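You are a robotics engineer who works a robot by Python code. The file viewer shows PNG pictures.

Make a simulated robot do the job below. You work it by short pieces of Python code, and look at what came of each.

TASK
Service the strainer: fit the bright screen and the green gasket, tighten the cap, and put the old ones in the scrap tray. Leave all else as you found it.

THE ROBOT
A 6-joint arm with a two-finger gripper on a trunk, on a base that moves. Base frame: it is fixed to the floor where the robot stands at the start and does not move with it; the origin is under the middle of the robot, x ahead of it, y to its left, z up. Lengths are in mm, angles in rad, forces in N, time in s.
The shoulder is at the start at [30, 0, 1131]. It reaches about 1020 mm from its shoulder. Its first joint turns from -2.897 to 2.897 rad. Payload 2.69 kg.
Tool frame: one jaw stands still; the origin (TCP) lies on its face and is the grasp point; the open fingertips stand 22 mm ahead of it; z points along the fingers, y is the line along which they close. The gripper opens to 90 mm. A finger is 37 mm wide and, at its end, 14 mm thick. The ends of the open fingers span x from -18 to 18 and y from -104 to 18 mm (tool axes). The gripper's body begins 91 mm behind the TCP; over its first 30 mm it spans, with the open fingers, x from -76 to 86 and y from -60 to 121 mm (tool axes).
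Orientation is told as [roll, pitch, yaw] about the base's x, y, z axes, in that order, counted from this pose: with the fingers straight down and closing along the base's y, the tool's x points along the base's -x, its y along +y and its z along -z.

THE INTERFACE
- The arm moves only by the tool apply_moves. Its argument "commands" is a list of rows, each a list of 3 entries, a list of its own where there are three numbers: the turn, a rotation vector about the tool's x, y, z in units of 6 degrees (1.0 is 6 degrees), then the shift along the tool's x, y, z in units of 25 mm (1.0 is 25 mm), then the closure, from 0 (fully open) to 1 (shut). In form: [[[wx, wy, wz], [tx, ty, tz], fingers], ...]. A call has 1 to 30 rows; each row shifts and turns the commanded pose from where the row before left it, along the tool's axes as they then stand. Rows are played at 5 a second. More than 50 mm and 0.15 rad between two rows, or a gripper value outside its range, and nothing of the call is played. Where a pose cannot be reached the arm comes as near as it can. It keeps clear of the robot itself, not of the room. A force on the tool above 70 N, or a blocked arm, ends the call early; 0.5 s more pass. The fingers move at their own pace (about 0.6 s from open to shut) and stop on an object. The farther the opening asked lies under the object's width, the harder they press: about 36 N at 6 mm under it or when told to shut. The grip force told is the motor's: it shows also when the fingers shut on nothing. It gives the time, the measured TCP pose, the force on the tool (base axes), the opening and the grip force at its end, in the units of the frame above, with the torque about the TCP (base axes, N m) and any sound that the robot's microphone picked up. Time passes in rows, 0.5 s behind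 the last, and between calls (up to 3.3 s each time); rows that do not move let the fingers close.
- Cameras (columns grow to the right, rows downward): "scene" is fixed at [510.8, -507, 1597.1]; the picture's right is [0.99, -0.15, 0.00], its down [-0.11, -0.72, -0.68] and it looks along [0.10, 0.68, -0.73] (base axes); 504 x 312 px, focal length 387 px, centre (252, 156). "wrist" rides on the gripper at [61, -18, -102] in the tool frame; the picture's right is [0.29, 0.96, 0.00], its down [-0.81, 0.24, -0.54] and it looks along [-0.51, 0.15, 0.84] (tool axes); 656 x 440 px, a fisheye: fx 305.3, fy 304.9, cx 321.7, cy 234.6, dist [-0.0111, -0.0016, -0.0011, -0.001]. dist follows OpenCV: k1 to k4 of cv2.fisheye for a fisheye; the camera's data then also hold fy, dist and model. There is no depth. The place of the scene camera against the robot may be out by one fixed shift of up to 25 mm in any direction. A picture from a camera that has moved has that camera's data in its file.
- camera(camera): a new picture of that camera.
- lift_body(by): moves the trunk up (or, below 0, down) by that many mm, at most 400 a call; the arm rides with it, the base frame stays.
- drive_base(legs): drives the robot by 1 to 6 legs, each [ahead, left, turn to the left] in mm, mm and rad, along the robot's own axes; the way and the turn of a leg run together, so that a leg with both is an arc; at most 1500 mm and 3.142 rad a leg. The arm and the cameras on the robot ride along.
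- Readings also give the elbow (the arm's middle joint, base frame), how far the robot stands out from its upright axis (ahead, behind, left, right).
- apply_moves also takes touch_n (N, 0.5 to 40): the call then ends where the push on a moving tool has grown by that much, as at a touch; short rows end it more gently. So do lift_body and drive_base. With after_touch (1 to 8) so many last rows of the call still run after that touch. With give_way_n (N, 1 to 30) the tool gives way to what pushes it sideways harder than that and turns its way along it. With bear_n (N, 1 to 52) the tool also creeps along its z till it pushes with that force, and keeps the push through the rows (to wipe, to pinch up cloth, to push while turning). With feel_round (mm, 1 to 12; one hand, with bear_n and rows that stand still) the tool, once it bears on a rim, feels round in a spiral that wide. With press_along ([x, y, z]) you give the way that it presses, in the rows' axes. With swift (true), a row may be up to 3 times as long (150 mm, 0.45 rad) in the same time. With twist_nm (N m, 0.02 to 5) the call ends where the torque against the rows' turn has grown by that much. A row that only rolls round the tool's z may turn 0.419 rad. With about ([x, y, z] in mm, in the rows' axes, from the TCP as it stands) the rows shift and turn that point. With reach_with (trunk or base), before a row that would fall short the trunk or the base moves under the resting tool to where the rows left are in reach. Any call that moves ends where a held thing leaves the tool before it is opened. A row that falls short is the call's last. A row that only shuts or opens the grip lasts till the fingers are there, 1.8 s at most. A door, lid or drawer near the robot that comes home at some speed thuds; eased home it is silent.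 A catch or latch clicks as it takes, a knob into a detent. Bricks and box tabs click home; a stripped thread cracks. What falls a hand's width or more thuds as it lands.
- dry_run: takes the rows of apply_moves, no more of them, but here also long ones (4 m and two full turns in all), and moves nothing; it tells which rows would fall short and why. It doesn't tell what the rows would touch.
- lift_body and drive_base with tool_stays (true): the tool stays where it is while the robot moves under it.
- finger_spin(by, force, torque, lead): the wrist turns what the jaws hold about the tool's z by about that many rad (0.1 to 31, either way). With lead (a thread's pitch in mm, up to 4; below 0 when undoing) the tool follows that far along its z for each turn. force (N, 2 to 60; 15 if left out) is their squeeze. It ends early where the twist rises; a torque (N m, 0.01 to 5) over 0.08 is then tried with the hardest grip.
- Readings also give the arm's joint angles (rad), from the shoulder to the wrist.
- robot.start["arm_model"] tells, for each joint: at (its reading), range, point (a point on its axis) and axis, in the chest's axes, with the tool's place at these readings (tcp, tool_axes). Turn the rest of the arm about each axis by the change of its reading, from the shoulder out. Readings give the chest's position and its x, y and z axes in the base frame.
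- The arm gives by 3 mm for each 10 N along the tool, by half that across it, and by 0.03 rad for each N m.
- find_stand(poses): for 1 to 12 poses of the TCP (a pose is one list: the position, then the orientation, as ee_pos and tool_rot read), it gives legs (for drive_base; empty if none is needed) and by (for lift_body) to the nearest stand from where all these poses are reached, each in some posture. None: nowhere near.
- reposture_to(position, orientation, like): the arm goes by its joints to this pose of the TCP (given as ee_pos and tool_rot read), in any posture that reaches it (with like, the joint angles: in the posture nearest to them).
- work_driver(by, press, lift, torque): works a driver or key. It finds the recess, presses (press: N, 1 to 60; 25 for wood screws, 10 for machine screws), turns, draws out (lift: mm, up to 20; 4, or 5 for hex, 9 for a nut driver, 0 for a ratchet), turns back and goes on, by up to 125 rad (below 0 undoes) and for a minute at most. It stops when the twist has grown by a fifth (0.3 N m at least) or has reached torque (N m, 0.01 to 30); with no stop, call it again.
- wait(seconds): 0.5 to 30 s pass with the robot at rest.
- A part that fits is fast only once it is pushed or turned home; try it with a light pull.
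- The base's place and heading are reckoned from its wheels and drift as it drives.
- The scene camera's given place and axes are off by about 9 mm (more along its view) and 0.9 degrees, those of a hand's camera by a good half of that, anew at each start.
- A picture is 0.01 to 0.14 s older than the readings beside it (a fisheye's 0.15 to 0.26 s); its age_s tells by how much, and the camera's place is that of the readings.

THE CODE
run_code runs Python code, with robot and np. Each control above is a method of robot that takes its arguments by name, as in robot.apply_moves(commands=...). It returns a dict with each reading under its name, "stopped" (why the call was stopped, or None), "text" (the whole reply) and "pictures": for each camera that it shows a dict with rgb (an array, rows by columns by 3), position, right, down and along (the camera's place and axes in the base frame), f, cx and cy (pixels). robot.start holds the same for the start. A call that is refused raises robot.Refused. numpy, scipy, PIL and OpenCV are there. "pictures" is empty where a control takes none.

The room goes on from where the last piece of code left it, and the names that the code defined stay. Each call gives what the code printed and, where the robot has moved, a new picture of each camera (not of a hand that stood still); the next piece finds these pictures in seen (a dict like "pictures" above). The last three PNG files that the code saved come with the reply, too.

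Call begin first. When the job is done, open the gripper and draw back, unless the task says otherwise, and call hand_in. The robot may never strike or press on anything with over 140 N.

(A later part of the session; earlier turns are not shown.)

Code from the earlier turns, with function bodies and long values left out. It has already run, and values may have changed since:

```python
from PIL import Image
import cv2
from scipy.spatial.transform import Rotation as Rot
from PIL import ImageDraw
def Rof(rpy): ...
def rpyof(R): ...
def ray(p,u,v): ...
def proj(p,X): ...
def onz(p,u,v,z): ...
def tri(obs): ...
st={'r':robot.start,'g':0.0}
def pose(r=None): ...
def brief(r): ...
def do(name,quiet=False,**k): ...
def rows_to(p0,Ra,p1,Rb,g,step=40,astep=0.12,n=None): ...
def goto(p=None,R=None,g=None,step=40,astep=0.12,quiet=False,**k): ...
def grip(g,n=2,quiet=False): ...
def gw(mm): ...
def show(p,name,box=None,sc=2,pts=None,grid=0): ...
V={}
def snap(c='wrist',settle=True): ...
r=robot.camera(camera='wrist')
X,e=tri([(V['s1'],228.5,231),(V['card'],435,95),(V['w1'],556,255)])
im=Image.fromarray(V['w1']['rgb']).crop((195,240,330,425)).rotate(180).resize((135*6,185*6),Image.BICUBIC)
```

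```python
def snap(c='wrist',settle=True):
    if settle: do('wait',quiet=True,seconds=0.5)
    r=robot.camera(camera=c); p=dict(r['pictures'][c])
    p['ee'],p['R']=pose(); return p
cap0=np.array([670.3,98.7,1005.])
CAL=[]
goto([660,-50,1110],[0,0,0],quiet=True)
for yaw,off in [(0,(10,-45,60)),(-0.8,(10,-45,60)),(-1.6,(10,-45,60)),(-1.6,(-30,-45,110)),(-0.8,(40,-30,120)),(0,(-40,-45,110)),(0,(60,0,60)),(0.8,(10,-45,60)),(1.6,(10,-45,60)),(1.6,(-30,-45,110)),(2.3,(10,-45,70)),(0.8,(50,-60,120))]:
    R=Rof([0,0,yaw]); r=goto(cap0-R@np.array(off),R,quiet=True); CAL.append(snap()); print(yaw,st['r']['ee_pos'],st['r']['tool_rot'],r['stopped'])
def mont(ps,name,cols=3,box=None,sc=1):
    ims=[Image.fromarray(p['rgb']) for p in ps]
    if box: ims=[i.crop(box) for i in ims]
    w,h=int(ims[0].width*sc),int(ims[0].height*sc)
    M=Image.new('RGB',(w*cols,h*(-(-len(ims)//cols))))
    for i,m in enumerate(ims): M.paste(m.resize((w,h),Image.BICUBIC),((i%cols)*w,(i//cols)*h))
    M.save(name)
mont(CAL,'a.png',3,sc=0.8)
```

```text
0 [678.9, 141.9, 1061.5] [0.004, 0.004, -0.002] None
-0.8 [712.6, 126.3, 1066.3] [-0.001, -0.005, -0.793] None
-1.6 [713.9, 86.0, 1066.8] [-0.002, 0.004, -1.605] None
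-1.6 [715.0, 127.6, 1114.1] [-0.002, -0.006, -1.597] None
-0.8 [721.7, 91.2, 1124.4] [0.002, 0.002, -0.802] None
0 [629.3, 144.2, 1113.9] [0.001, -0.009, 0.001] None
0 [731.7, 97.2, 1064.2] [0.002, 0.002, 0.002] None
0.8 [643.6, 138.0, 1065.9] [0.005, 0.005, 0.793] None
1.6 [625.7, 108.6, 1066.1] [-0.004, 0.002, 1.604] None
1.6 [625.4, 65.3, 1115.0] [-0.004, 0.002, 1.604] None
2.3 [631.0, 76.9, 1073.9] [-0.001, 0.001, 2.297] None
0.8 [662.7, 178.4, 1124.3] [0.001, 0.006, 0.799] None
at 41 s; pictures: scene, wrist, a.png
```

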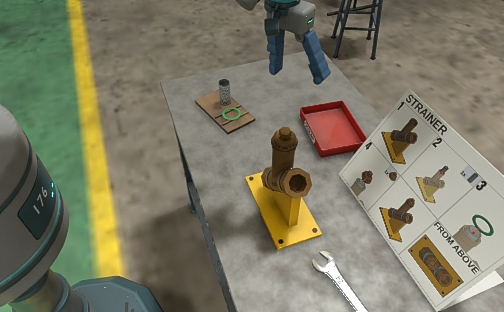

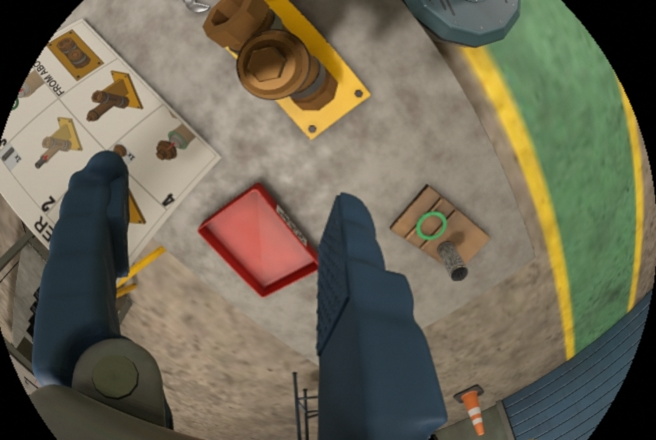

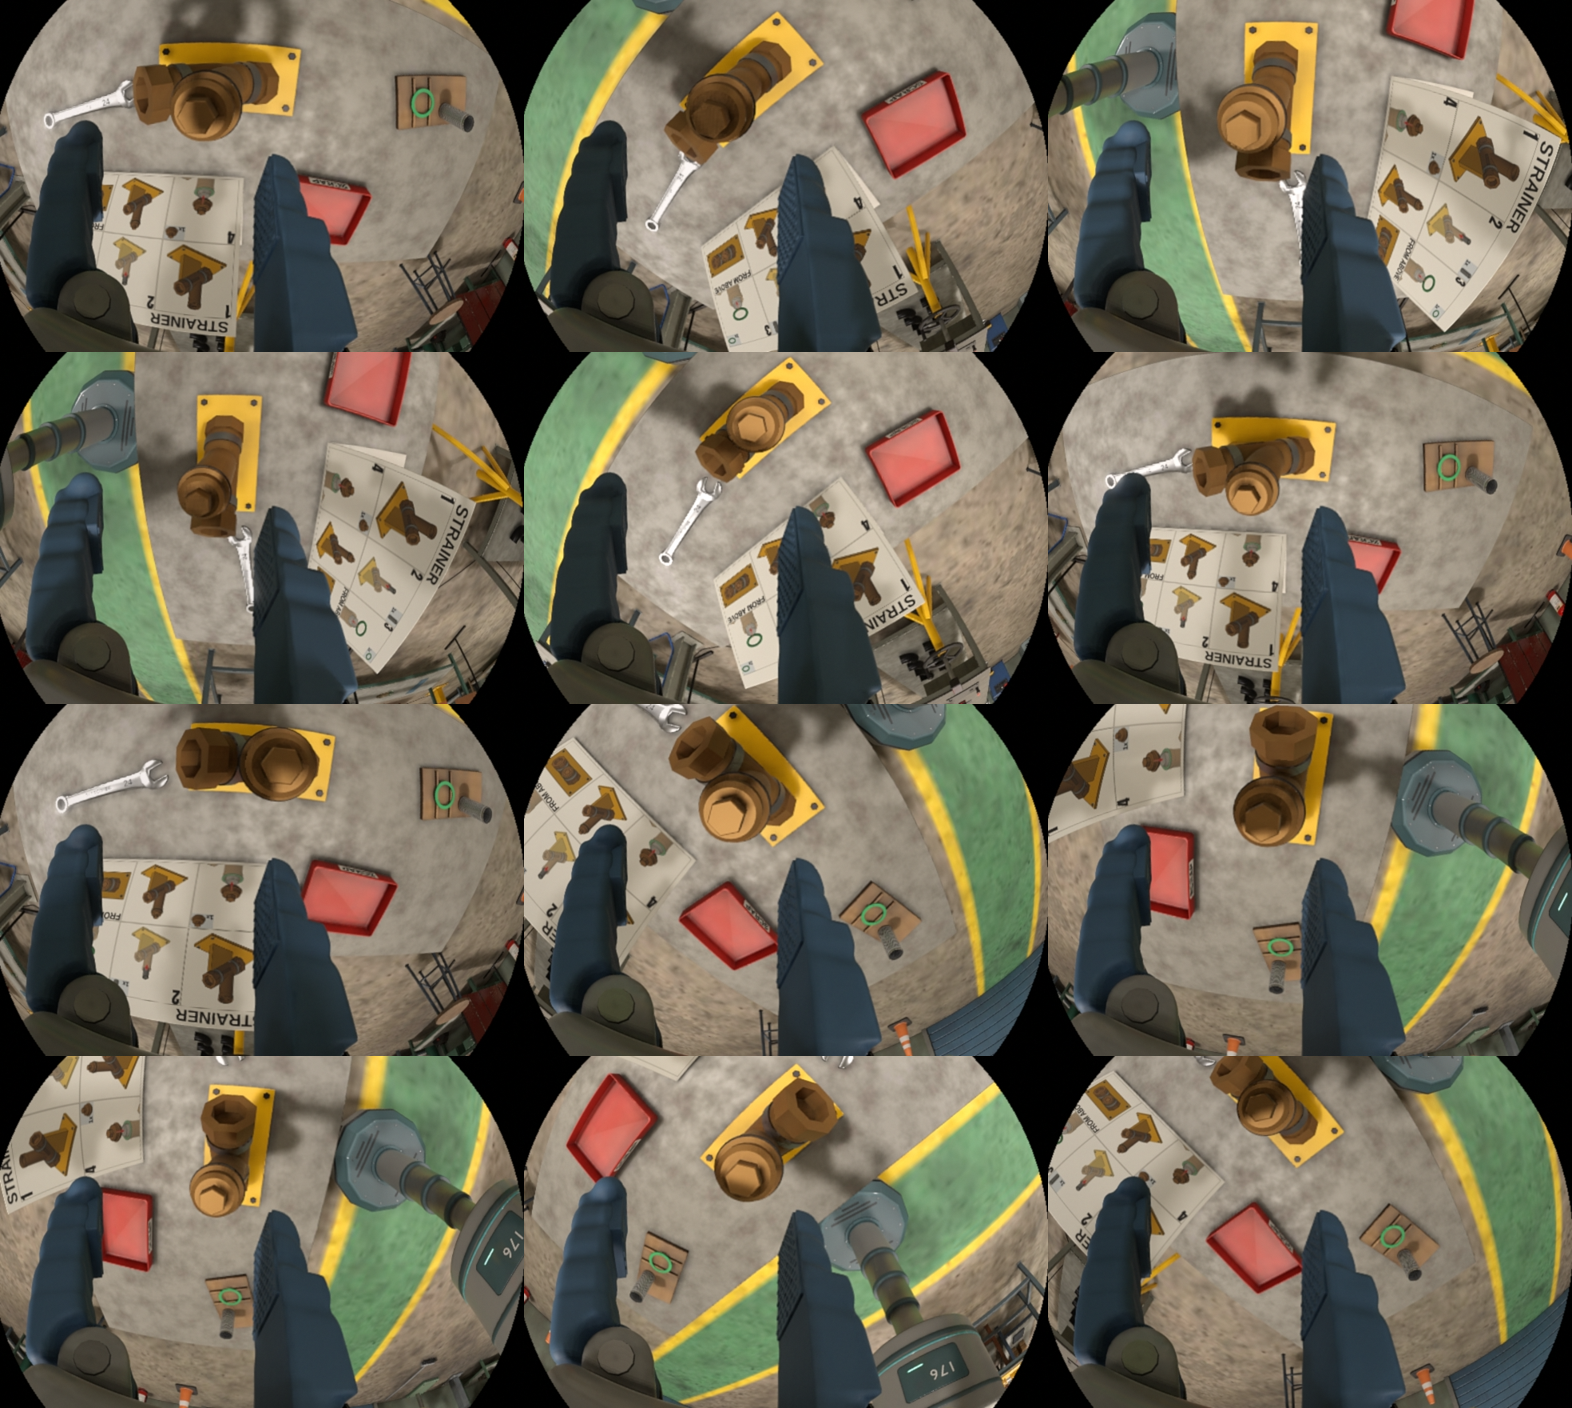

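```python
from scipy.optimize import least_squares
for p in CAL[:4]:
    C=np.stack([p['right'],p['down'],p['along']],1)
    print(p['R'].T@(p['position']-p['ee']), np.round(Rot.from_matrix(p['R'].T@C).as_rotvec(),4).tolist())
Cs=[p['R'].T@np.stack([p['right'],p['down'],p['along']],1) for p in CAL]
Rc0=Rot.from_matrix(Cs).mean().as_matrix(); tc0=np.mean([p['R'].T@(p['position']-p['ee']) for p in CAL],0)
print(Rc0,tc0)
mask=np.zeros((440,656),np.uint8); cv2.circle(mask,(322,234),325,255,-1)
cv2.fillPoly(mask,[np.array([(20,440),(25,330),(55,170),(105,140),(138,165),(135,330),(175,370),(200,440)]),np.array([(310,440),(310,240),(338,183),(375,195),(420,275),(455,440)])],0)
sift=cv2.SIFT_create(contrastThreshold=0.012)
def feats(p):
    g=cv2.cvtColor(p['rgb'],cv2.COLOR_RGB2GRAY)
    g=cv2.resize(g,None,fx=2,fy=2,interpolation=cv2.INTER_CUBIC)
    k,d=sift.detectAndCompute(g,cv2.resize(mask,None,fx=2,fy=2))
    uv=(np.array([q.pt for q in k])-0.25+0.5)/2-0.5
    return uv,d,np.array([q.size for q in k])
FE=[feats(p) for p in CAL]; print([len(f[0]) for f in FE])
bf=cv2.BFMatcher()
par={}
def find(a):
    while par.setdefault(a,a)!=a: a=par[a]
    return a
nm=0
for i in range(len(CAL)):
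    for j in range(i+1,len(CAL)):
        for m,n in bf.knnMatch(FE[i][1],FE[j][1],k=2):
            if m.distance<0.7*n.distance and FE[i][2][m.queryIdx]<30:
                X,e=tri([(CAL[i],*FE[i][0][m.queryIdx]),(CAL[j],*FE[j][0][m.trainIdx])])
                if e[0]<6 and 600<X[2]<1050 and 300<X[0]<1200 and abs(X[1])<800:
                    par[find((i,m.queryIdx))]=find((j,m.trainIdx)); nm+=1
tr={}
for a in list(par): tr.setdefault(find(a),[]).append(a)
TR=[t for t in tr.values() if len(t)>=3 and len({a[0] for a in t})==len(t)]
print(nm,len(TR),np.bincount([len(t) for t in TR]),np.bincount([a[0] for t in TR for a in t]))
```

```text
[  60.18  -19.2  -104.04] [-0.485, -0.3634, 1.2425]
[  61.28  -19.38 -103.29] [-0.4853, -0.3614, 1.2428]
[  62.52  -18.54 -102.71] [-0.4863, -0.3629, 1.2431]
[  61.13  -18.33 -102.53] [-0.486, -0.3593, 1.2441]
[[ 0.29 -0.81 -0.51]
 [ 0.96  0.24  0.15]
 [-0.   -0.54  0.84]] [  61.06  -18.81 -102.84]
[2140, 2394, 2629, 2596, 2743, 2521, 2279, 2460, 2091, 2134, 1812, 2569]
7806 891 [  0   0   0 289 213 155 108  76  27  15   8] [489 330 418 376 355 472 455 296 204 234 116 360]
at 41 s; pictures: none, as the robot has not moved
```

```python
from scipy.sparse import lil_matrix
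KF=dict(f=305.3,fy=304.9,cx=321.7,cy=234.6,k=np.array([-0.0111,-0.0016,-0.0011,-0.001]))
def pcam(Xc):
    x,y,z=Xc.T; r=np.hypot(x,y);t=np.arctan2(r,z);k=KF['k']
    td=t*(1+k[0]*t**2+k[1]*t**4+k[2]*t**6+k[3]*t**8)
    return np.stack([KF['cx']+KF['f']*td*x/np.maximum(r,1e-9),KF['cy']+KF['fy']*td*y/np.maximum(r,1e-9)],1)
TRs=sorted(TR,key=len,reverse=True)[:500]
oi=np.array([a[0] for t in TRs for a in t]); oj=np.array([j for j,t in enumerate(TRs) for a in t]); ouv=np.array([FE[a[0]][0][a[1]] for t in TRs for a in t])
X0=np.array([tri([(CAL[a[0]],*FE[a[0]][0][a[1]]) for a in t])[0] for t in TRs])
n=len(CAL)
Cn=np.array([np.stack([p['right'],p['down'],p['along']],1) for p in CAL]);Cn=Rot.from_matrix(Cn).as_matrix(); Pn=np.array([p['position'] for p in CAL])
def BA(Cn,Pn,sp=0.7,sr=0.002):
    def cams(x):
        h=x[:6];v=x[6:6+6*n].reshape(n,6)
        C=Rot.from_rotvec(v[:,3:]/1000).as_matrix()@Cn@Rot.from_rotvec(h[3:]/1000).as_matrix(); P=Pn+Cn@h[:3]+v[:,:3]
        return C,P,v
    def res(x):
        C,P,v=cams(x);X=x[6+6*n:].reshape(-1,3)
        e=(pcam(np.einsum('nji,nj->ni',C[oi],X[oj]-P[oi]))-ouv)/0.3
        e=e/np.sqrt(np.sqrt(1+(e**2).sum(1,keepdims=True)/2))
        return np.r_[e.ravel(),(v/np.r_[[sp]*3,[sr*1000]*3]).ravel(),x[:3]/4,x[3:6]/8]
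    x=np.r_[np.zeros(6+6*n),X0.ravel()]
    for it in range(12):
        r0=res(x);J=np.zeros((len(r0),len(x)))
        for k in range(6+6*n):
            d=x.copy();d[k]+=1e-3;J[:,k]=(res(d)-r0)/1e-3
        for c in range(3):
            d=x.copy();d[6+6*n+c::3]+=1e-3;dr=((res(d)-r0)/1e-3)[:2*len(oi)]
            J[np.arange(2*len(oi)),6+6*n+3*np.repeat(oj,2)+c]=dr
        H=J.T@J; dx=np.linalg.solve(H+1e-6*np.eye(len(x)),-J.T@r0); x=x+dx
    C,P,v=cams(x);X=x[6+6*n:].reshape(-1,3)
    e=np.linalg.norm(pcam(np.einsum('nji,nj->ni',C[oi],X[oj]-P[oi]))-ouv,axis=1)
    print('h',x[:6],'sd',np.sqrt(np.diag(np.linalg.inv(H+1e-6*np.eye(len(x))))[:6]),'med px',np.median(e));print(v.std(0));print(v)
    return x,C,P,X
xa,Ca,Pa,Xa=BA(Cn,Pn)
Ce=np.array([p['R']@Rc0 for p in CAL]);Pe=np.array([p['ee']+p['R']@tc0 for p in CAL])
xb,Cb,Pb,Xb=BA(Ce,Pe)
```

```text
h [  0.04  -2.5  -11.1    5.86  -4.01   3.44] sd [0.4  2.14 3.36 0.67 2.73 4.26] med px 0.17554866295783933
[0.55 0.61 0.69 1.02 1.   1.16]
[[-0.    1.23  0.23 -0.94  1.19  0.62]
 [ 0.41 -0.2   0.28  0.26  0.58 -0.44]
 [-0.51 -0.4  -0.87  0.46  1.26 -0.12]
 [-0.39  0.05 -0.14 -1.86 -1.51  0.6 ]
 [ 0.77  0.08 -1.05  2.1  -1.25  1.56]
 [-0.44 -0.31  0.05 -0.09 -0.6  -0.21]
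 [-0.49  0.46  0.23  0.13 -0.4  -0.17]
 [-0.76 -0.04  0.44 -0.06  1.05  0.11]
 [ 0.91 -1.21  1.49 -0.16 -0.94  0.63]
 [ 0.53 -0.28  0.49  0.12 -1.16 -0.67]
 [-0.06  0.88 -1.    1.69 -0.92  1.18]
 [ 0.56  0.4   0.16  1.12  0.67 -3.23]]
h [ -0.05  -3.21 -11.06   5.52  -0.91  -1.24] sd [0.4  2.14 3.35 0.67 2.71 4.24] med px 0.17427160010010942
[0.33 0.64 0.58 1.63 1.38 0.65]
[[ 0.76  0.87  1.11 -2.95 -0.62  0.27]
 [ 0.02 -0.36  0.59  0.32  1.09 -0.45]
 [-0.11  0.9  -1.15  0.13  1.36 -0.48]
 [-0.05  0.31 -0.19  0.61 -3.24  0.13]
 [-0.23 -0.64 -0.02  1.89 -1.75 -0.75]
 [ 0.59 -0.33  0.54  0.35 -0.09  1.73]
 [-0.31  0.34 -0.2  -0.58 -0.64 -0.48]
 [-0.18  0.88 -0.52 -3.13 -0.56 -0.23]
 [ 0.25 -1.04 -0.05 -0.3   2.06  0.27]
 [ 0.24 -0.04 -0.06  0.39  0.9  -0.34]
 [-0.2   0.42 -0.35  2.79 -0.47  0.7 ]
 [-0.26 -0.68  0.62  0.89  0.15 -0.12]]
at 41 s; pictures: none, as the robot has not moved
```

```python
for rpy,off in [((0.45,0,0),(10,-45,100)),((0,0.45,0),(10,-45,100)),((-0.45,0,0),(10,-45,100)),((0,-0.5,0),(10,-45,100)),((0.3,-0.4,-0.8),(0,-45,100)),((-0.3,-0.4,0.8),(0,-45,100))]:
    R=Rof(rpy); r=goto(cap0-R@np.array(off),R,quiet=True); CAL.append(snap()); print(rpy,st['r']['ee_pos'],st['r']['tool_rot'],r['stopped'])
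mont(CAL[12:],'a.png',3,sc=0.8)
FE+= [feats(p) for p in CAL[12:]]
for i in range(len(CAL)):
    for j in range(max(12,i+1),len(CAL)):
        for m,nn in bf.knnMatch(FE[i][1],FE[j][1],k=2):
            if m.distance<0.7*nn.distance and FE[i][2][m.queryIdx]<30:
                X,e=tri([(CAL[i],*FE[i][0][m.queryIdx]),(CAL[j],*FE[j][0][m.trainIdx])])
                if e[0]<7 and 600<X[2]<1050 and 300<X[0]<1200 and abs(X[1])<800:
                    par[find((i,m.queryIdx))]=find((j,m.trainIdx))
tr={}
for a in list(par): tr.setdefault(find(a),[]).append(a)
TR=[t for t in tr.values() if len(t)>=3 and len({a[0] for a in t})==len(t)]
TRs=sorted(TR,key=len,reverse=True)[:500]
oi=np.array([a[0] for t in TRs for a in t]); oj=np.array([j for j,t in enumerate(TRs) for a in t]); ouv=np.array([FE[a[0]][0][a[1]] for t in TRs for a in t])
X0=np.array([tri([(CAL[a[0]],*FE[a[0]][0][a[1]]) for a in t])[0] for t in TRs])
n=len(CAL);print(np.bincount(oi))
def avgcam(p):
    C1=Rot.from_matrix(np.stack([p['right'],p['down'],p['along']],1)).as_matrix();C2=p['R']@Rc0
    return Rot.from_matrix([C1,C2]).mean().as_matrix(),(p['position']+p['ee']+p['R']@tc0)/2
Cn=np.array([avgcam(p)[0] for p in CAL]);Pn=np.array([avgcam(p)[1] for p in CAL])
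xa,Ca,Pa,Xa=BA(Cn,Pn,0.5,0.0012)
print(Rc0@xa[:3], np.percentile(Xa[:,2],[10,25,50,75]))
```

```text
(0.45, 0, 0) [680.0, 92.6, 1113.8] [0.459, 0.002, 0.004] None
(0, 0.45, 0) [719.8, 138.7, 1094.7] [0.063, 0.389, 0.007] None
(-0.45, 0, 0) [676.6, 183.6, 1077.2] [-0.448, -0.002, 0.004] None
(0, -0.5, 0) [628.7, 141.1, 1097.0] [-0.003, -0.501, -0.001] None
(0.3, -0.4, -0.8) [652.4, 139.9, 1103.2] [0.295, -0.4, -0.799] None
(-0.3, -0.4, 0.8) [595.0, 126.1, 1080.7] [-0.3, -0.4, 0.801] None
[374 199 264 246 214 332 313 178 148 168  88 239 245 211 299 291 183 237]
h [-0.08 -5.21 -7.59  5.3  -3.26  3.38] sd [0.23 0.39 0.83 0.38 0.68 0.93] med px 0.19291071642145186
[0.32 0.41 0.49 1.16 0.73 0.86]
[[ 0.4   1.08  0.55 -2.25  0.47  0.63]
 [ 0.07 -0.13  0.17 -0.08  0.7  -0.49]
 [-0.41  0.1  -1.18  0.54  1.4  -0.21]
 [-0.01  0.32 -0.22 -0.66 -1.89 -0.  ]
 [ 0.55 -0.36 -0.58  1.9  -0.57  0.55]
 [-0.09 -0.1   0.24 -0.37 -0.18  0.9 ]
 [-0.41  0.24 -0.08 -0.44 -0.21 -0.08]
 [-0.39  0.34 -0.07 -1.64  0.38  0.24]
 [ 0.53 -0.86  0.75 -0.73  0.66  0.35]
 [ 0.49 -0.03  0.25 -0.09  0.32 -0.39]
 [-0.07  0.55 -0.62  2.37 -0.43  0.73]
 [ 0.1  -0.2   0.35  0.92  0.14 -1.46]
 [-0.18 -0.04  0.89 -0.12 -0.68 -1.16]
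 [-0.24 -0.31 -0.12 -0.75 -0.03 -0.86]
 [ 0.35 -0.29 -0.22  1.96  0.16 -0.29]
 [-0.25  0.33  0.03 -0.01 -0.22  1.46]
 [-0.28 -0.29  0.35  0.36 -0.37  1.65]
 [ 0.24  0.15 -0.23  0.5  -1.21 -1.28]]
[ 8.09 -2.51 -3.61] [738.86 741.07 762.6  869.25]
at 58 s; pictures: scene, wrist, a.png
```

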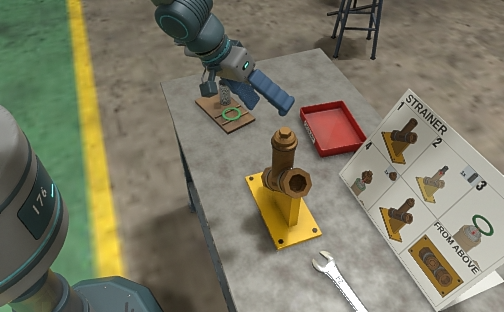

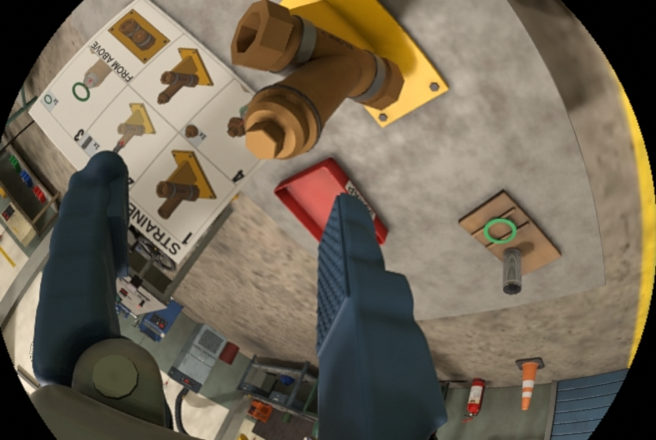

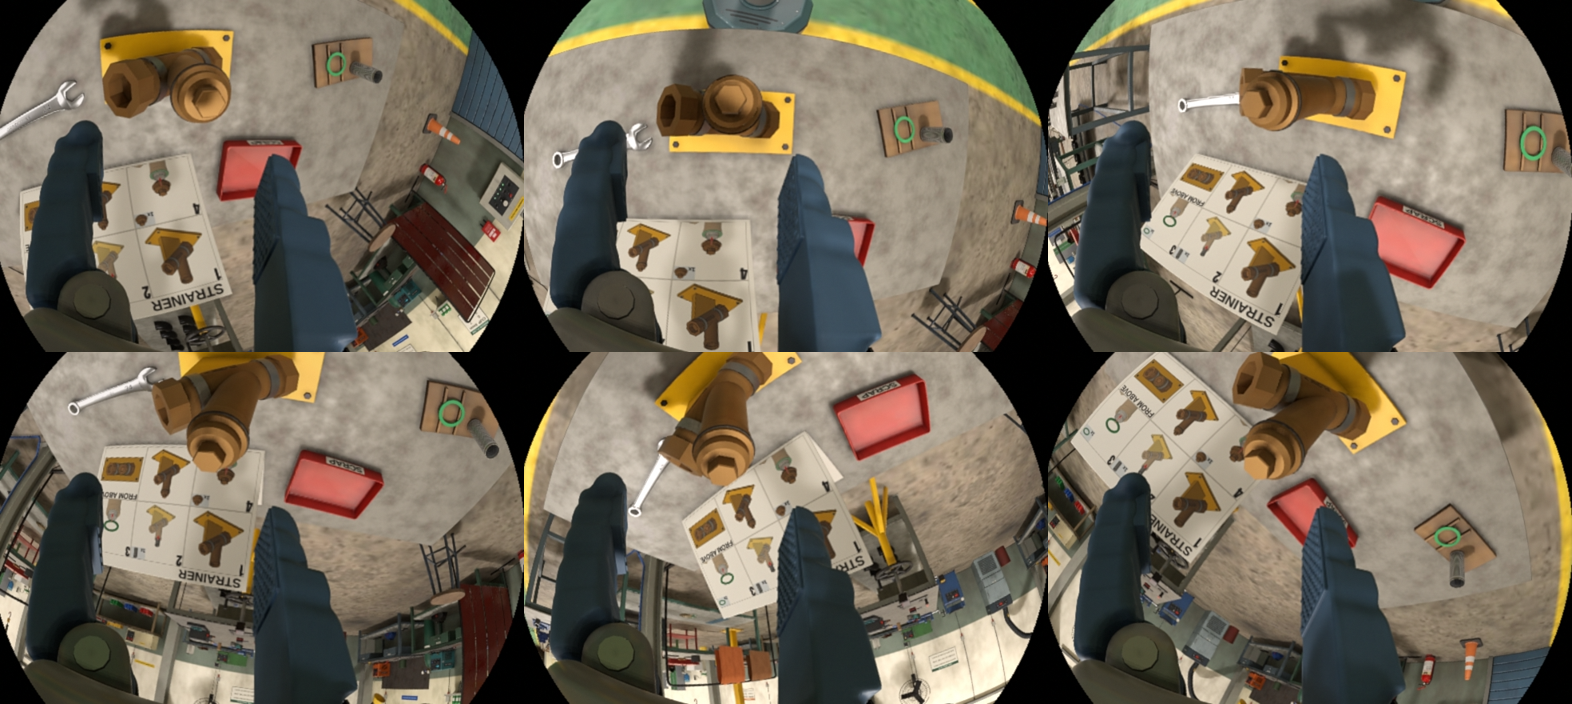

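```python
HE=xa[:6].copy()
Rc=Rc0@Rot.from_rotvec(HE[3:]/1000).as_matrix(); tc=tc0+Rc0@HE[:3]
def setcam(p,C,P):
    q=dict(p);q['right'],q['down'],q['along']=C.T;q['position']=P;return q
def fix(p):
    if 'ee' in p: C,P=avgcam(p)
    else: C=Rot.from_matrix(np.stack([p['right'],p['down'],p['along']],1)).as_matrix();P=p['position']
    q=setcam(p,C@Rot.from_rotvec(HE[3:]/1000).as_matrix(),P+C@HE[:3])
    q['Rt']=C@Rc0.T;q['pt']=P-q['Rt']@tc0
    return q
def look(): return fix(snap())
def toolcam(p): return setcam(p,Rc,tc)
CF=[setcam(p,Ca[i],Pa[i]) for i,p in enumerate(CAL)]
VF={k:fix(v) for k,v in V.items()}
def crops(ps,X,name,half=45,sc=5,cols=3,pts=None,grid=10):
    W=2*half*sc;M=Image.new('RGB',(W*cols,W*(-(-len(ps)//cols))))
    for i,p in enumerate(ps):
        u,v=np.round(proj(p,X)[0]).astype(int)
        show(p,'_t.png',(u-half,v-half,u+half,v+half),sc,None if pts is None else proj(p,pts),grid)
        M.paste(Image.open('_t.png'),((i%cols)*W,(i//cols)*W))
    M.save(name)
    import os;os.remove('_t.png')
crops([CF[i] for i in (2,7,10,15,16,17)],[670,99,995],'a.png',half=50,sc=5)
```

```text
at 58 s; pictures: a.png
```

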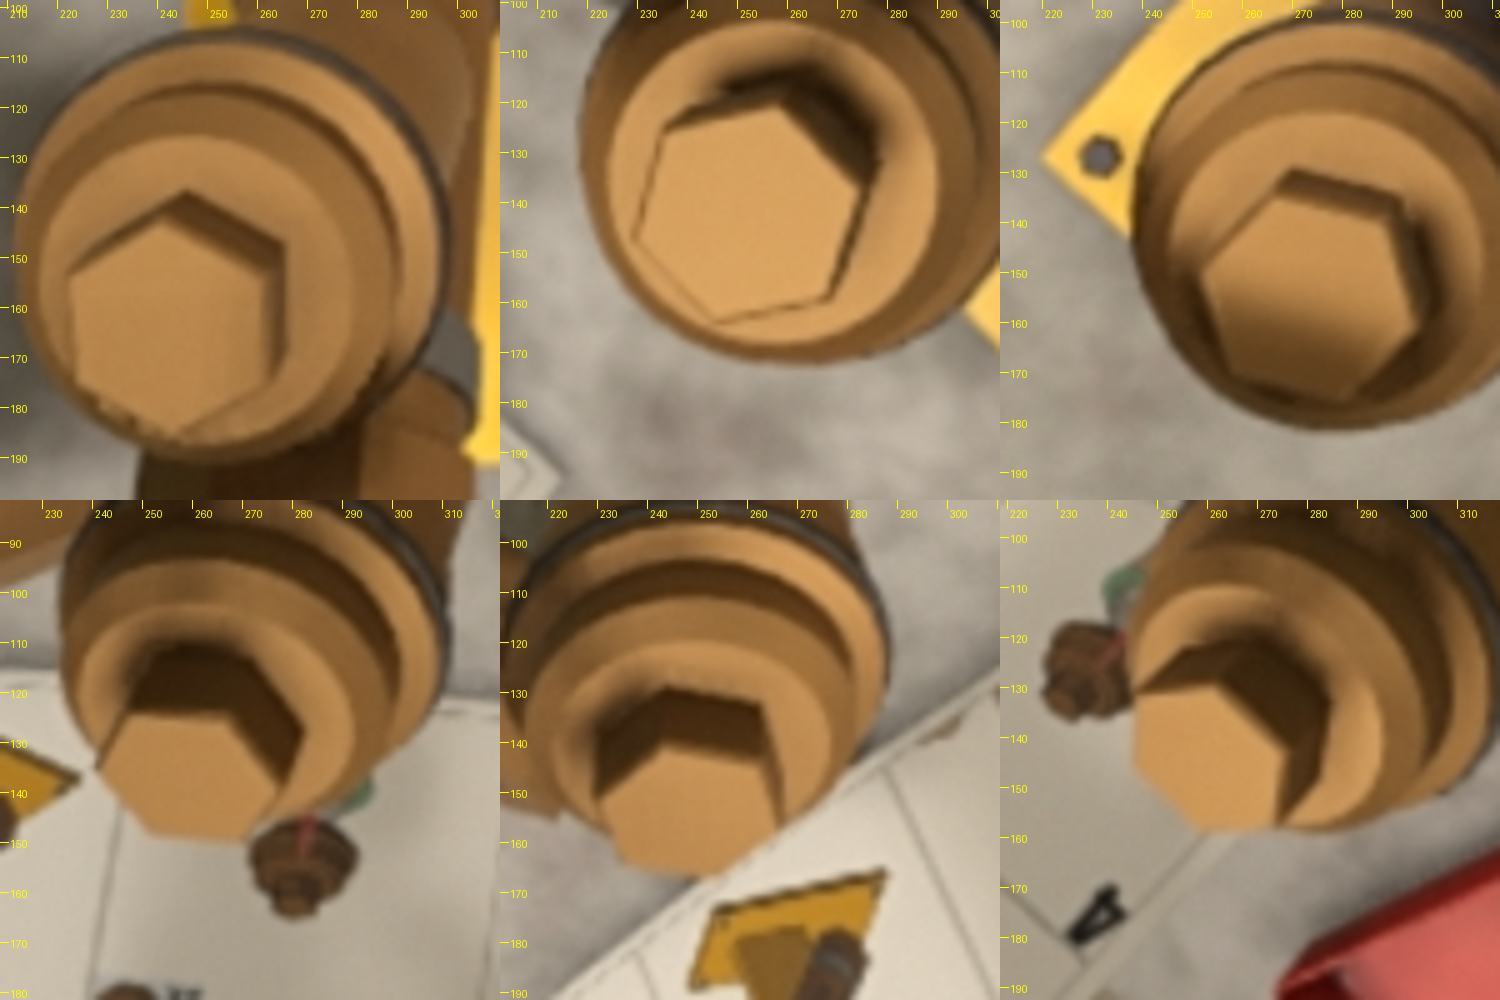

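```python
obs={2:[(240.9,142.5),(261.3,154.1),(222.1,154.5),(223.7,174.5)],
7:[(256.1,120.1),(272.5,137.5),(266.3,159.1),(243.7,163.9),(227.9,147.1),(233.5,126.1)],
15:[(247.3,124.1),(267.1,124.5),(277.3,139.1),(270.5,150.1),(251.5,148.5),(241.1,135.1)],
17:[(262.1,129.3),(275.7,142.5),(274.3,157.5),(259.1,159.1),(245.1,146.1),(245.7,131.5)]}
def hexc(x,y,z,a,af=24):
    t=a+np.arange(6)*np.pi/3;r=af/np.sqrt(3)
    return np.stack([x+r*np.cos(t),y+r*np.sin(t),np.full(6,z)],1)
def circ(x,y,z,r,n=48):
    t=np.arange(n)*2*np.pi/n
    return np.stack([x+r*np.cos(t),y+r*np.sin(t),np.full(n,z)],1)
def res(q):
    o=[]
    for i,uv in obs.items():
        P=proj(CF[i],hexc(*q))
        for u in uv:
            d=P-u;o+=list(d[np.argmin((d**2).sum(1))])
    return o
best=min((least_squares(res,[670,99,1003,a,24]) for a in (0,0.3,0.6,0.9)),key=lambda s:s.cost)
print(best.x,np.degrees(best.x[3]),np.std(best.fun))
hx=best.x
bo={15:[(253.3,111.3),(272.5,113),(282.5,128.3)],16:[(243.9,128.9),(262.7,132.7)],17:[(252.5,122.3),(269,121)],2:[(245.7,136.5),(265.7,147.3)]}
def res2(z):
    o=[]
    for i,uv in bo.items():
        P=proj(CF[i],hexc(hx[0],hx[1],z[0],hx[3],hx[4]))
        for u in uv:
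            d=P-u;o+=list(d[np.argmin((d**2).sum(1))])
    return o
b=least_squares(res2,[990]);print(b.x,np.std(b.fun))
pts=np.vstack([hexc(*hx),hexc(hx[0],hx[1],b.x[0],hx[3]),circ(hx[0],hx[1],b.x[0],20),circ(hx[0],hx[1],b.x[0]-25,29)])
crops([CF[i] for i in (2,7,14,15,16,17)],[670,99,980],'a.png',half=50,sc=5,pts=pts)
```

```text
[ 664.13   92.66 1009.29    0.74   22.92] 42.205542791288295 0.7351189289359421
[997.21] 0.9278097900529791
at 58 s; pictures: a.png
```

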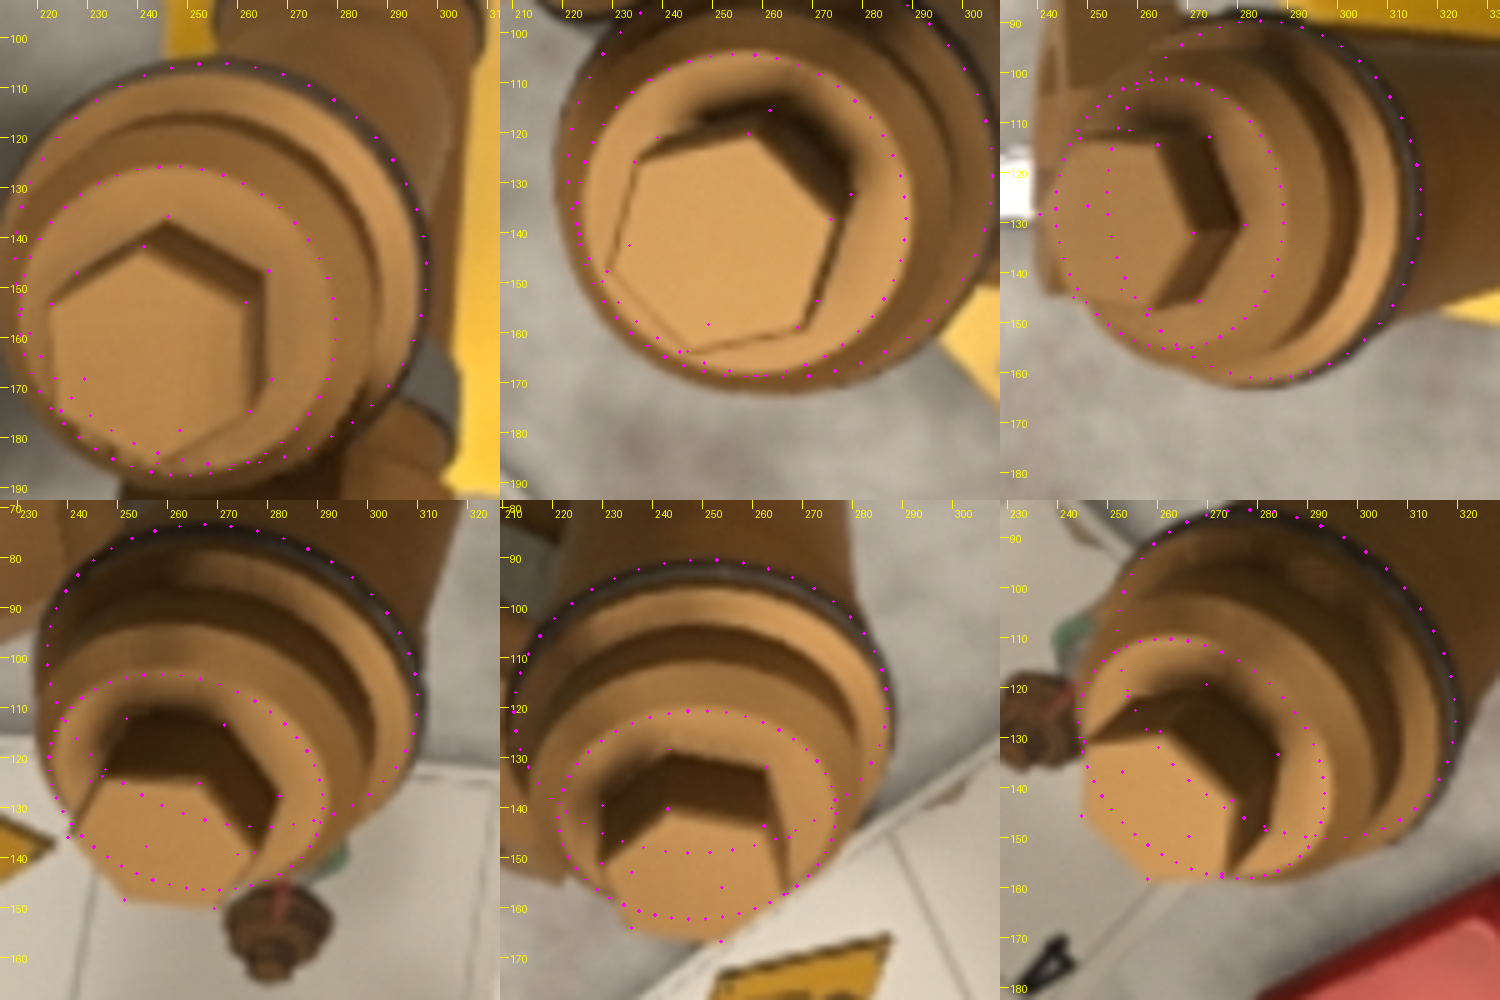

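```python
p=VF['w1']
for n_,(u,v,z) in dict(ring=(189,182,746),head=(335,164.5,746),cardA=(221.5,251,742),cardB=(444,260,742)).items(): print(n_,onz(p,u,v,z))
print('cardtop',tri([(VF['w1'],202.5,417),(VF['card'],122,333)]))
print('cardtop2',tri([(VF['w1'],456,421),(VF['s1'],279,420)]))
print('pipe end',tri([(VF['w1'],453,206),(VF['card'],332,76),(VF['s1'],176,188)]))
p=VF['board1']
print('gasket',tri([(p,289.5,187),(VF['s1'],498,163),(VF['card'],553.5,116.5)]))
print('screen top',tri([(VF['s1'],552,188),(VF['card'],598,137),(VF['w1'],635,209)]))
for uv in [(151,279),(161,270),(252,289),(247,346),(162,328)]: print('tray',onz(p,*uv,770))
for uv in [(243,158.5),(382,128),(392,200),(264,222)]: print('board',onz(p,*uv,748))
```

```text
ring [ 819.81 -315.53  746.  ]
head [731.35 -90.97 746.  ]
cardA [ 946.59 -244.08  742.  ]
cardB [850.41 168.5  742.  ]
cardtop (array([1091.01, -209.56, 1005.46]), [1.8589534555776677, 1.8589534555775769])
cardtop2 (array([ 990.98,  197.65, 1007.03]), [2.0637678640922164, 2.063767864092189])
pipe end (array([680.94,  14.31, 923.87]), [1.214308140176929, 2.4939317704027792, 3.2171134307301363])
gasket (array([574.07, 451.67, 758.89]), [0.11075102934431712, 0.6720638947719151, 0.6532346892572312])
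screen top (array([560.82, 520.53, 836.18]), [0.31057044609020024, 0.5343244583172462, 0.4000278273983803])
tray [816.18 235.74 770.  ]
tray [785.01 259.19 770.  ]
tray [771.84 431.48 770.  ]
tray [943.08 443.13 770.  ]
tray [962.46 248.15 770.  ]
board [553.4  376.78 748.  ]
board [457.39 549.53 748.  ]
board [555.3  603.52 748.  ]
board [647.17 427.15 748.  ]
at 58 s; pictures: none, as the robot has not moved
```

```python
goto([640,60,1120],[0,0,0.8],quiet=True)
yawW=np.radians(111.5)
goto([740,-200,1080],[0,0,yawW],quiet=True)
WV=[]
for P in ([790,-190,900],[775,-150,830],[800,-270,850]):
    r=goto(P,[0,0,yawW]); WV.append(look())
print(r['joint angles'],r['trunk travel left (down, up)'])
for i,p in enumerate(WV): show(p,'abc'[i]+'.png',sc=2,grid=20)
```

```text
t 61.4 pos [720.4, -82.3, 965.8] rot [-0.176, -0.13, 1.547] F [-0.2, -0.1, -1.0] M [0.01, 0.01, 0.01] open 90.1 ff 0.0 stop None
    out of reach, approached as far as the arm can: row 8 (row 8: joint 4 at its end (1 is at the shoulder); short by 37.0 mm and 0.122 rad) | joints allow a turn about the tool's z of: [1.745, -4.189]
t 62.8 pos [730.2, -95.2, 940.0] rot [-0.163, -0.132, 1.625] F [-0.1, -0.7, 1.0] M [-0.03, -0.01, 0.0] open 90.1 ff 0.0 stop None
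    out of reach, approached as far as the arm can: row 2 (row 2: joint 4 at its end (1 is at the shoulder); short by 32.0 mm and 0.105 rad) | joints allow a turn about the tool's z of: [1.745, -4.014]
t 64.2 pos [739.7, -123.3, 923.8] rot [-0.164, -0.133, 1.685] F [0.2, 0.2, -0.6] M [0.01, 0.01, 0.0] open 90.1 ff 0.0 stop None
    out of reach, approached as far as the arm can: row 2 (row 2: joint 4 at its end (1 is at the shoulder); short by 37.0 mm and 0.087 rad) | joints allow a turn about the tool's z of: [1.92, -4.014]
[0.23, 1.232, 0.0, 1.127, -2.855, -0.684, 1.023] [-370.0, 170.0]
at 65 s; pictures: scene, wrist, a.png, b.png, c.png
```

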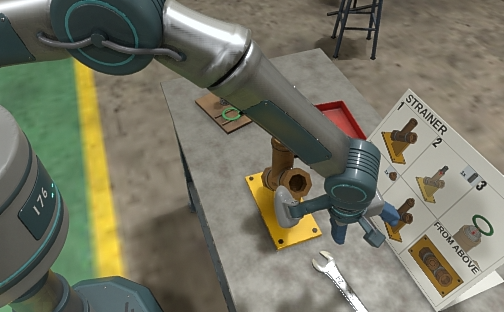

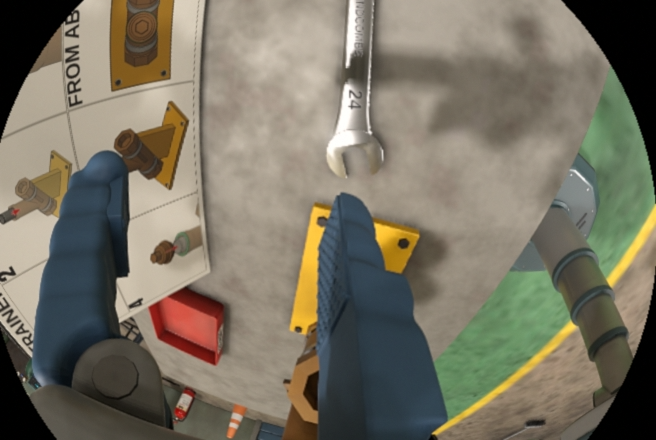

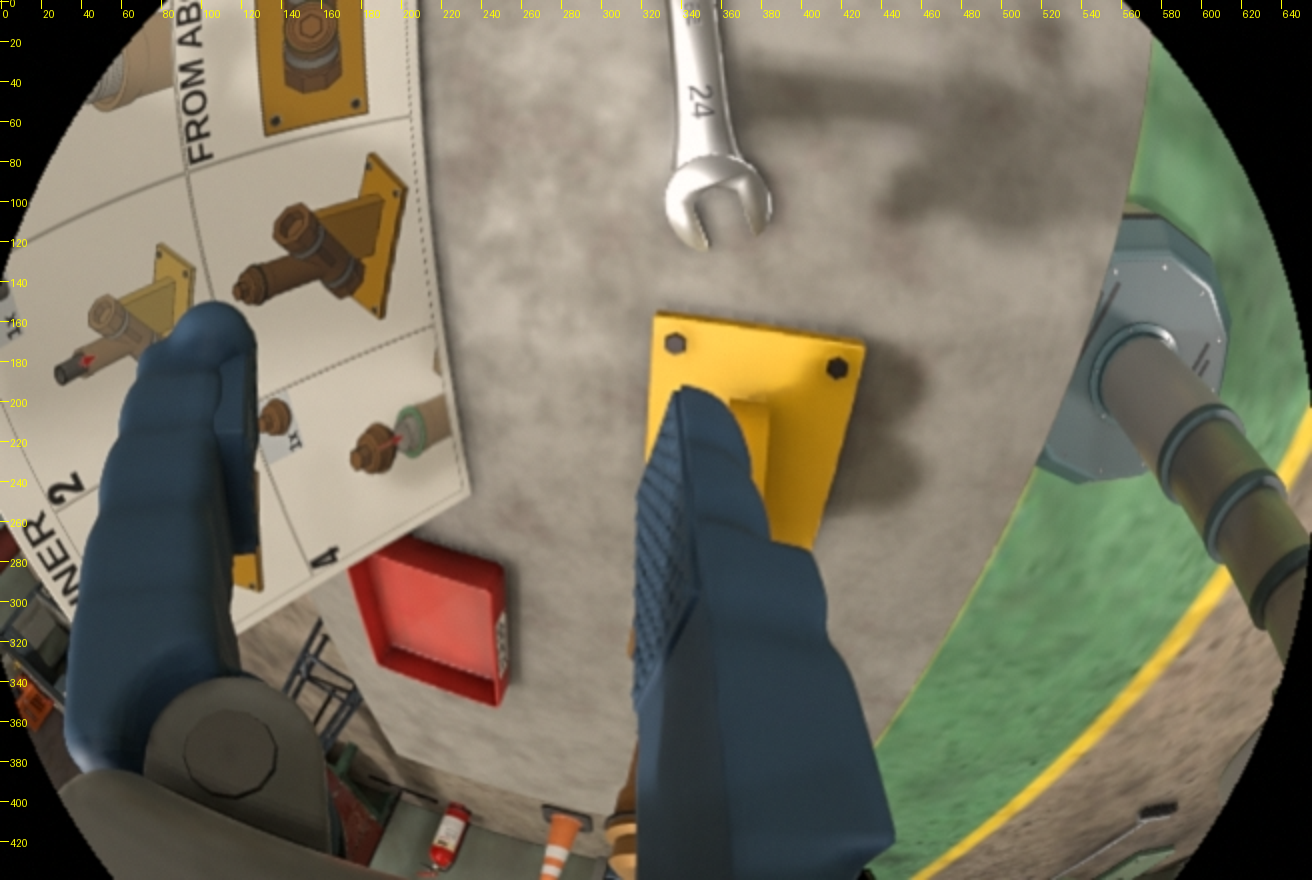

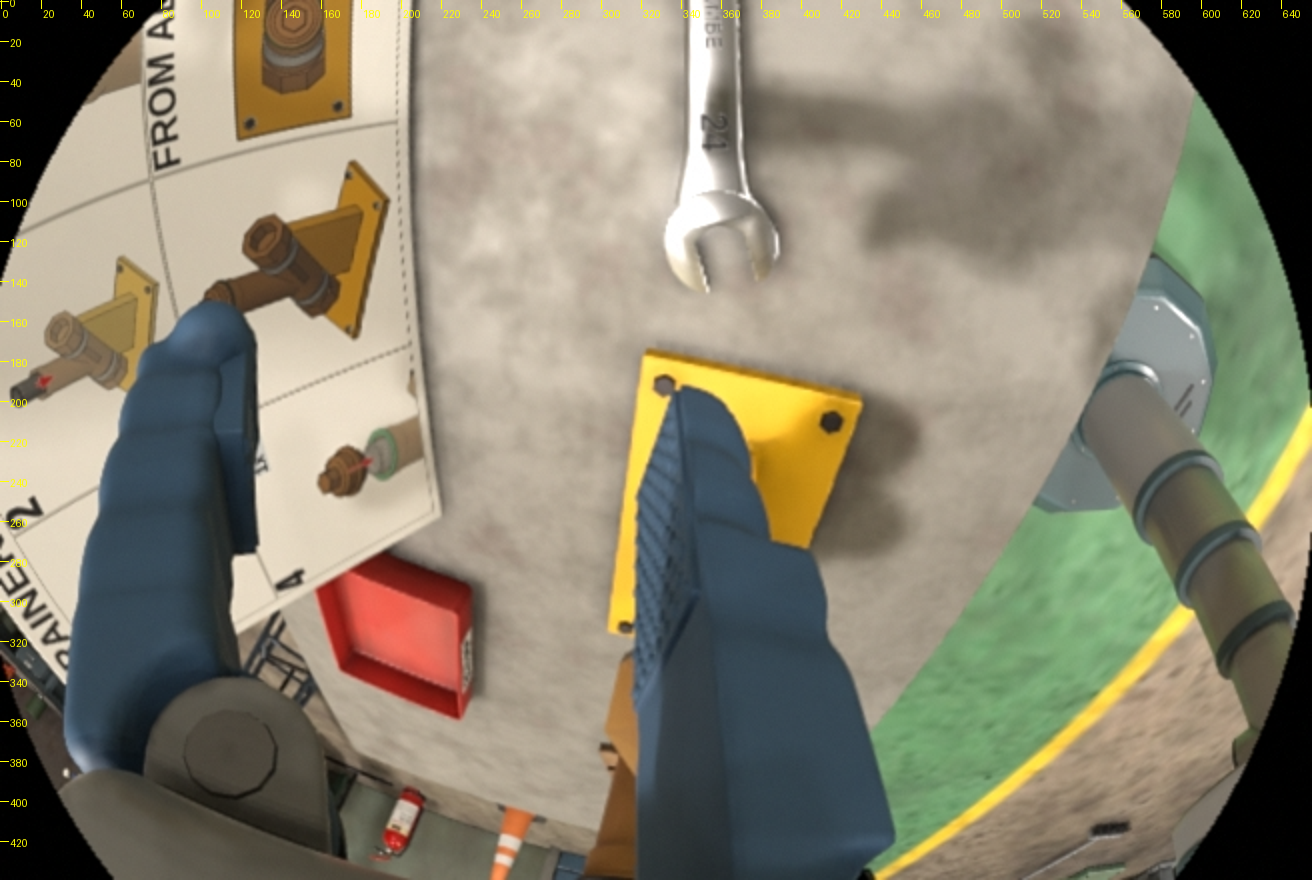

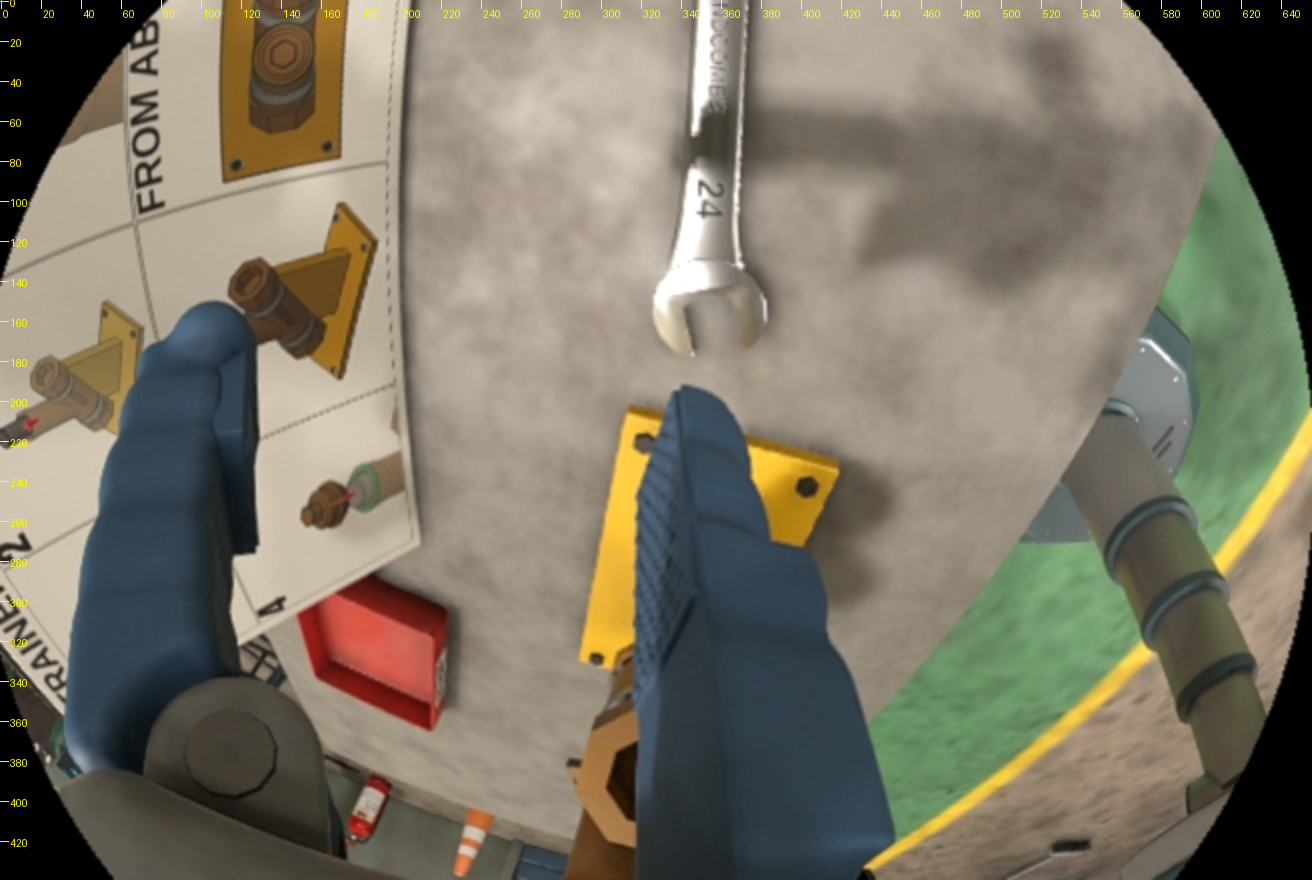

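```python
class Halt(Exception): pass
def goto(p=None,R=None,g=None,step=40,astep=0.12,quiet=False,check=True,**k):
    p0,Ra=pose()
    if p is None:p=p0
    if R is None:R=Ra
    R=np.array(R,float)
    if R.shape==(3,):R=Rof(R)
    if g is None:g=st['g']
    st['g']=g
    rows=rows_to(p0,Ra,p,R,g,step,astep)
    for i in range(0,len(rows),30):
        r=do('apply_moves',quiet=True,commands=rows[i:i+30],**k)
        if r['stopped'] or 'out of reach' in r['text']:break
    bad='out of reach' in r['text'] or (r['stopped'] and not ({'touch_n','twist_nm','bear_n'}&set(k)))
    if not quiet or bad: brief(r)
    if bad and check: raise Halt('move fell short or stopped')
    return r
p0,Ra=pose()
goto(p0+[-10,-10,120],Ra)
r=goto([620,-200,1200],Ra);print(r['joint angles'])
r=do('reposture_to',position=[620,-250,1180],orientation=[0,0,float(yawW)],like=[0.4,0.7,0,1.5,0,0.9,-2.3]);print(r['joint angles'])
```

```text
t 66.2 pos [726.6, -130.6, 1041.5] rot [-0.171, -0.15, 1.688] F [-1.0, 0.1, -0.1] M [-0.02, -0.04, -0.01] open 90.1 ff 0.0 stop None
    joints allow a turn about the tool's z of: [0.0, 0.0]
t 68.0 pos [622.8, -198.7, 1201.3] rot [-0.185, -0.149, 1.686] F [-0.2, -0.2, -0.5] M [-0.01, -0.01, 0.02] open 90.1 ff 0.1 stop None
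    joints allow a turn about the tool's z of: [0.0, 0.0]
[0.408, 0.609, 0.0, 1.552, -2.861, -0.908, 0.895]
t 72.5 pos [620.6, -250.5, 1180.1] rot [0.002, 0.002, 1.949] F [0.6, 1.4, 0.8] M [0.0, 0.0, 0.01] open 90.1 ff 0.0 stop None
[0.4, 0.716, 0.0, 1.401, -0.005, 1.023, -2.344]
at 73 s; pictures: scene, wrist
```

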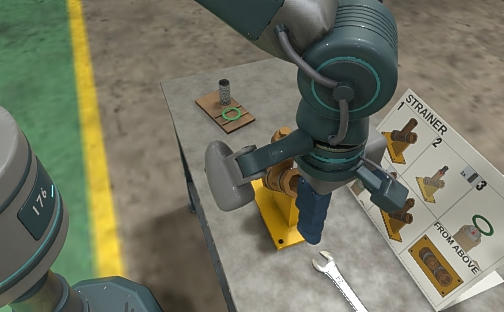

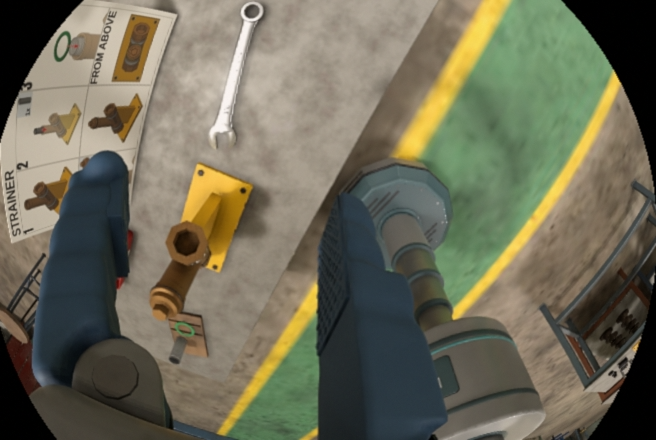

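```python
print(robot.find_stand(poses=[[800,-260,762,0,0,float(yawW)],[664,92,1010,0,0,0],[574,452,775,0,0,0.5],[850,340,800,0,0,0]])['text'])
r=do('drive_base',legs=[[140,0,0]]);print(r['text'])
```

```text
legs: [[150.0, 75.0, 0.0]]
by: -200.0
t 74.3 pos [760.5, -250.4, 1179.5] rot [0.005, 0.003, 1.945] F [-0.6, -0.5, 0.5] M [-0.03, 0.0, 0.0] open 90.1 ff 0.0 stop None
time: 74.3
ee_pos: [760.5, -250.4, 1179.5]
tool_rot: [0.005, 0.003, 1.945]
ft_force: [-0.6, -0.5, 0.5]
moment: [-0.03, 0.0, 0.0]
opening: 90.1
finger_force: 0.0
joint angles: [0.4, 0.716, 0.0, 1.4, -0.005, 1.023, -2.344]
elbow: [441.0, -115.3, 1582.8]
trunk travel left (down, up): [-370.0, 170.0]
robot x, y, heading: [137.3, -1.1, -0.002]
stands out: [727.0, 270.0, 270.0, 324.0]
chest position: [143.6, -2.5, 1300.9]
chest axes: [[1.0, -0.0029, -0.0039], [0.0029, 1.0, 0.0013], [0.0039, -0.0013, 1.0]]
at 74 s; pictures: scene, wrist
```

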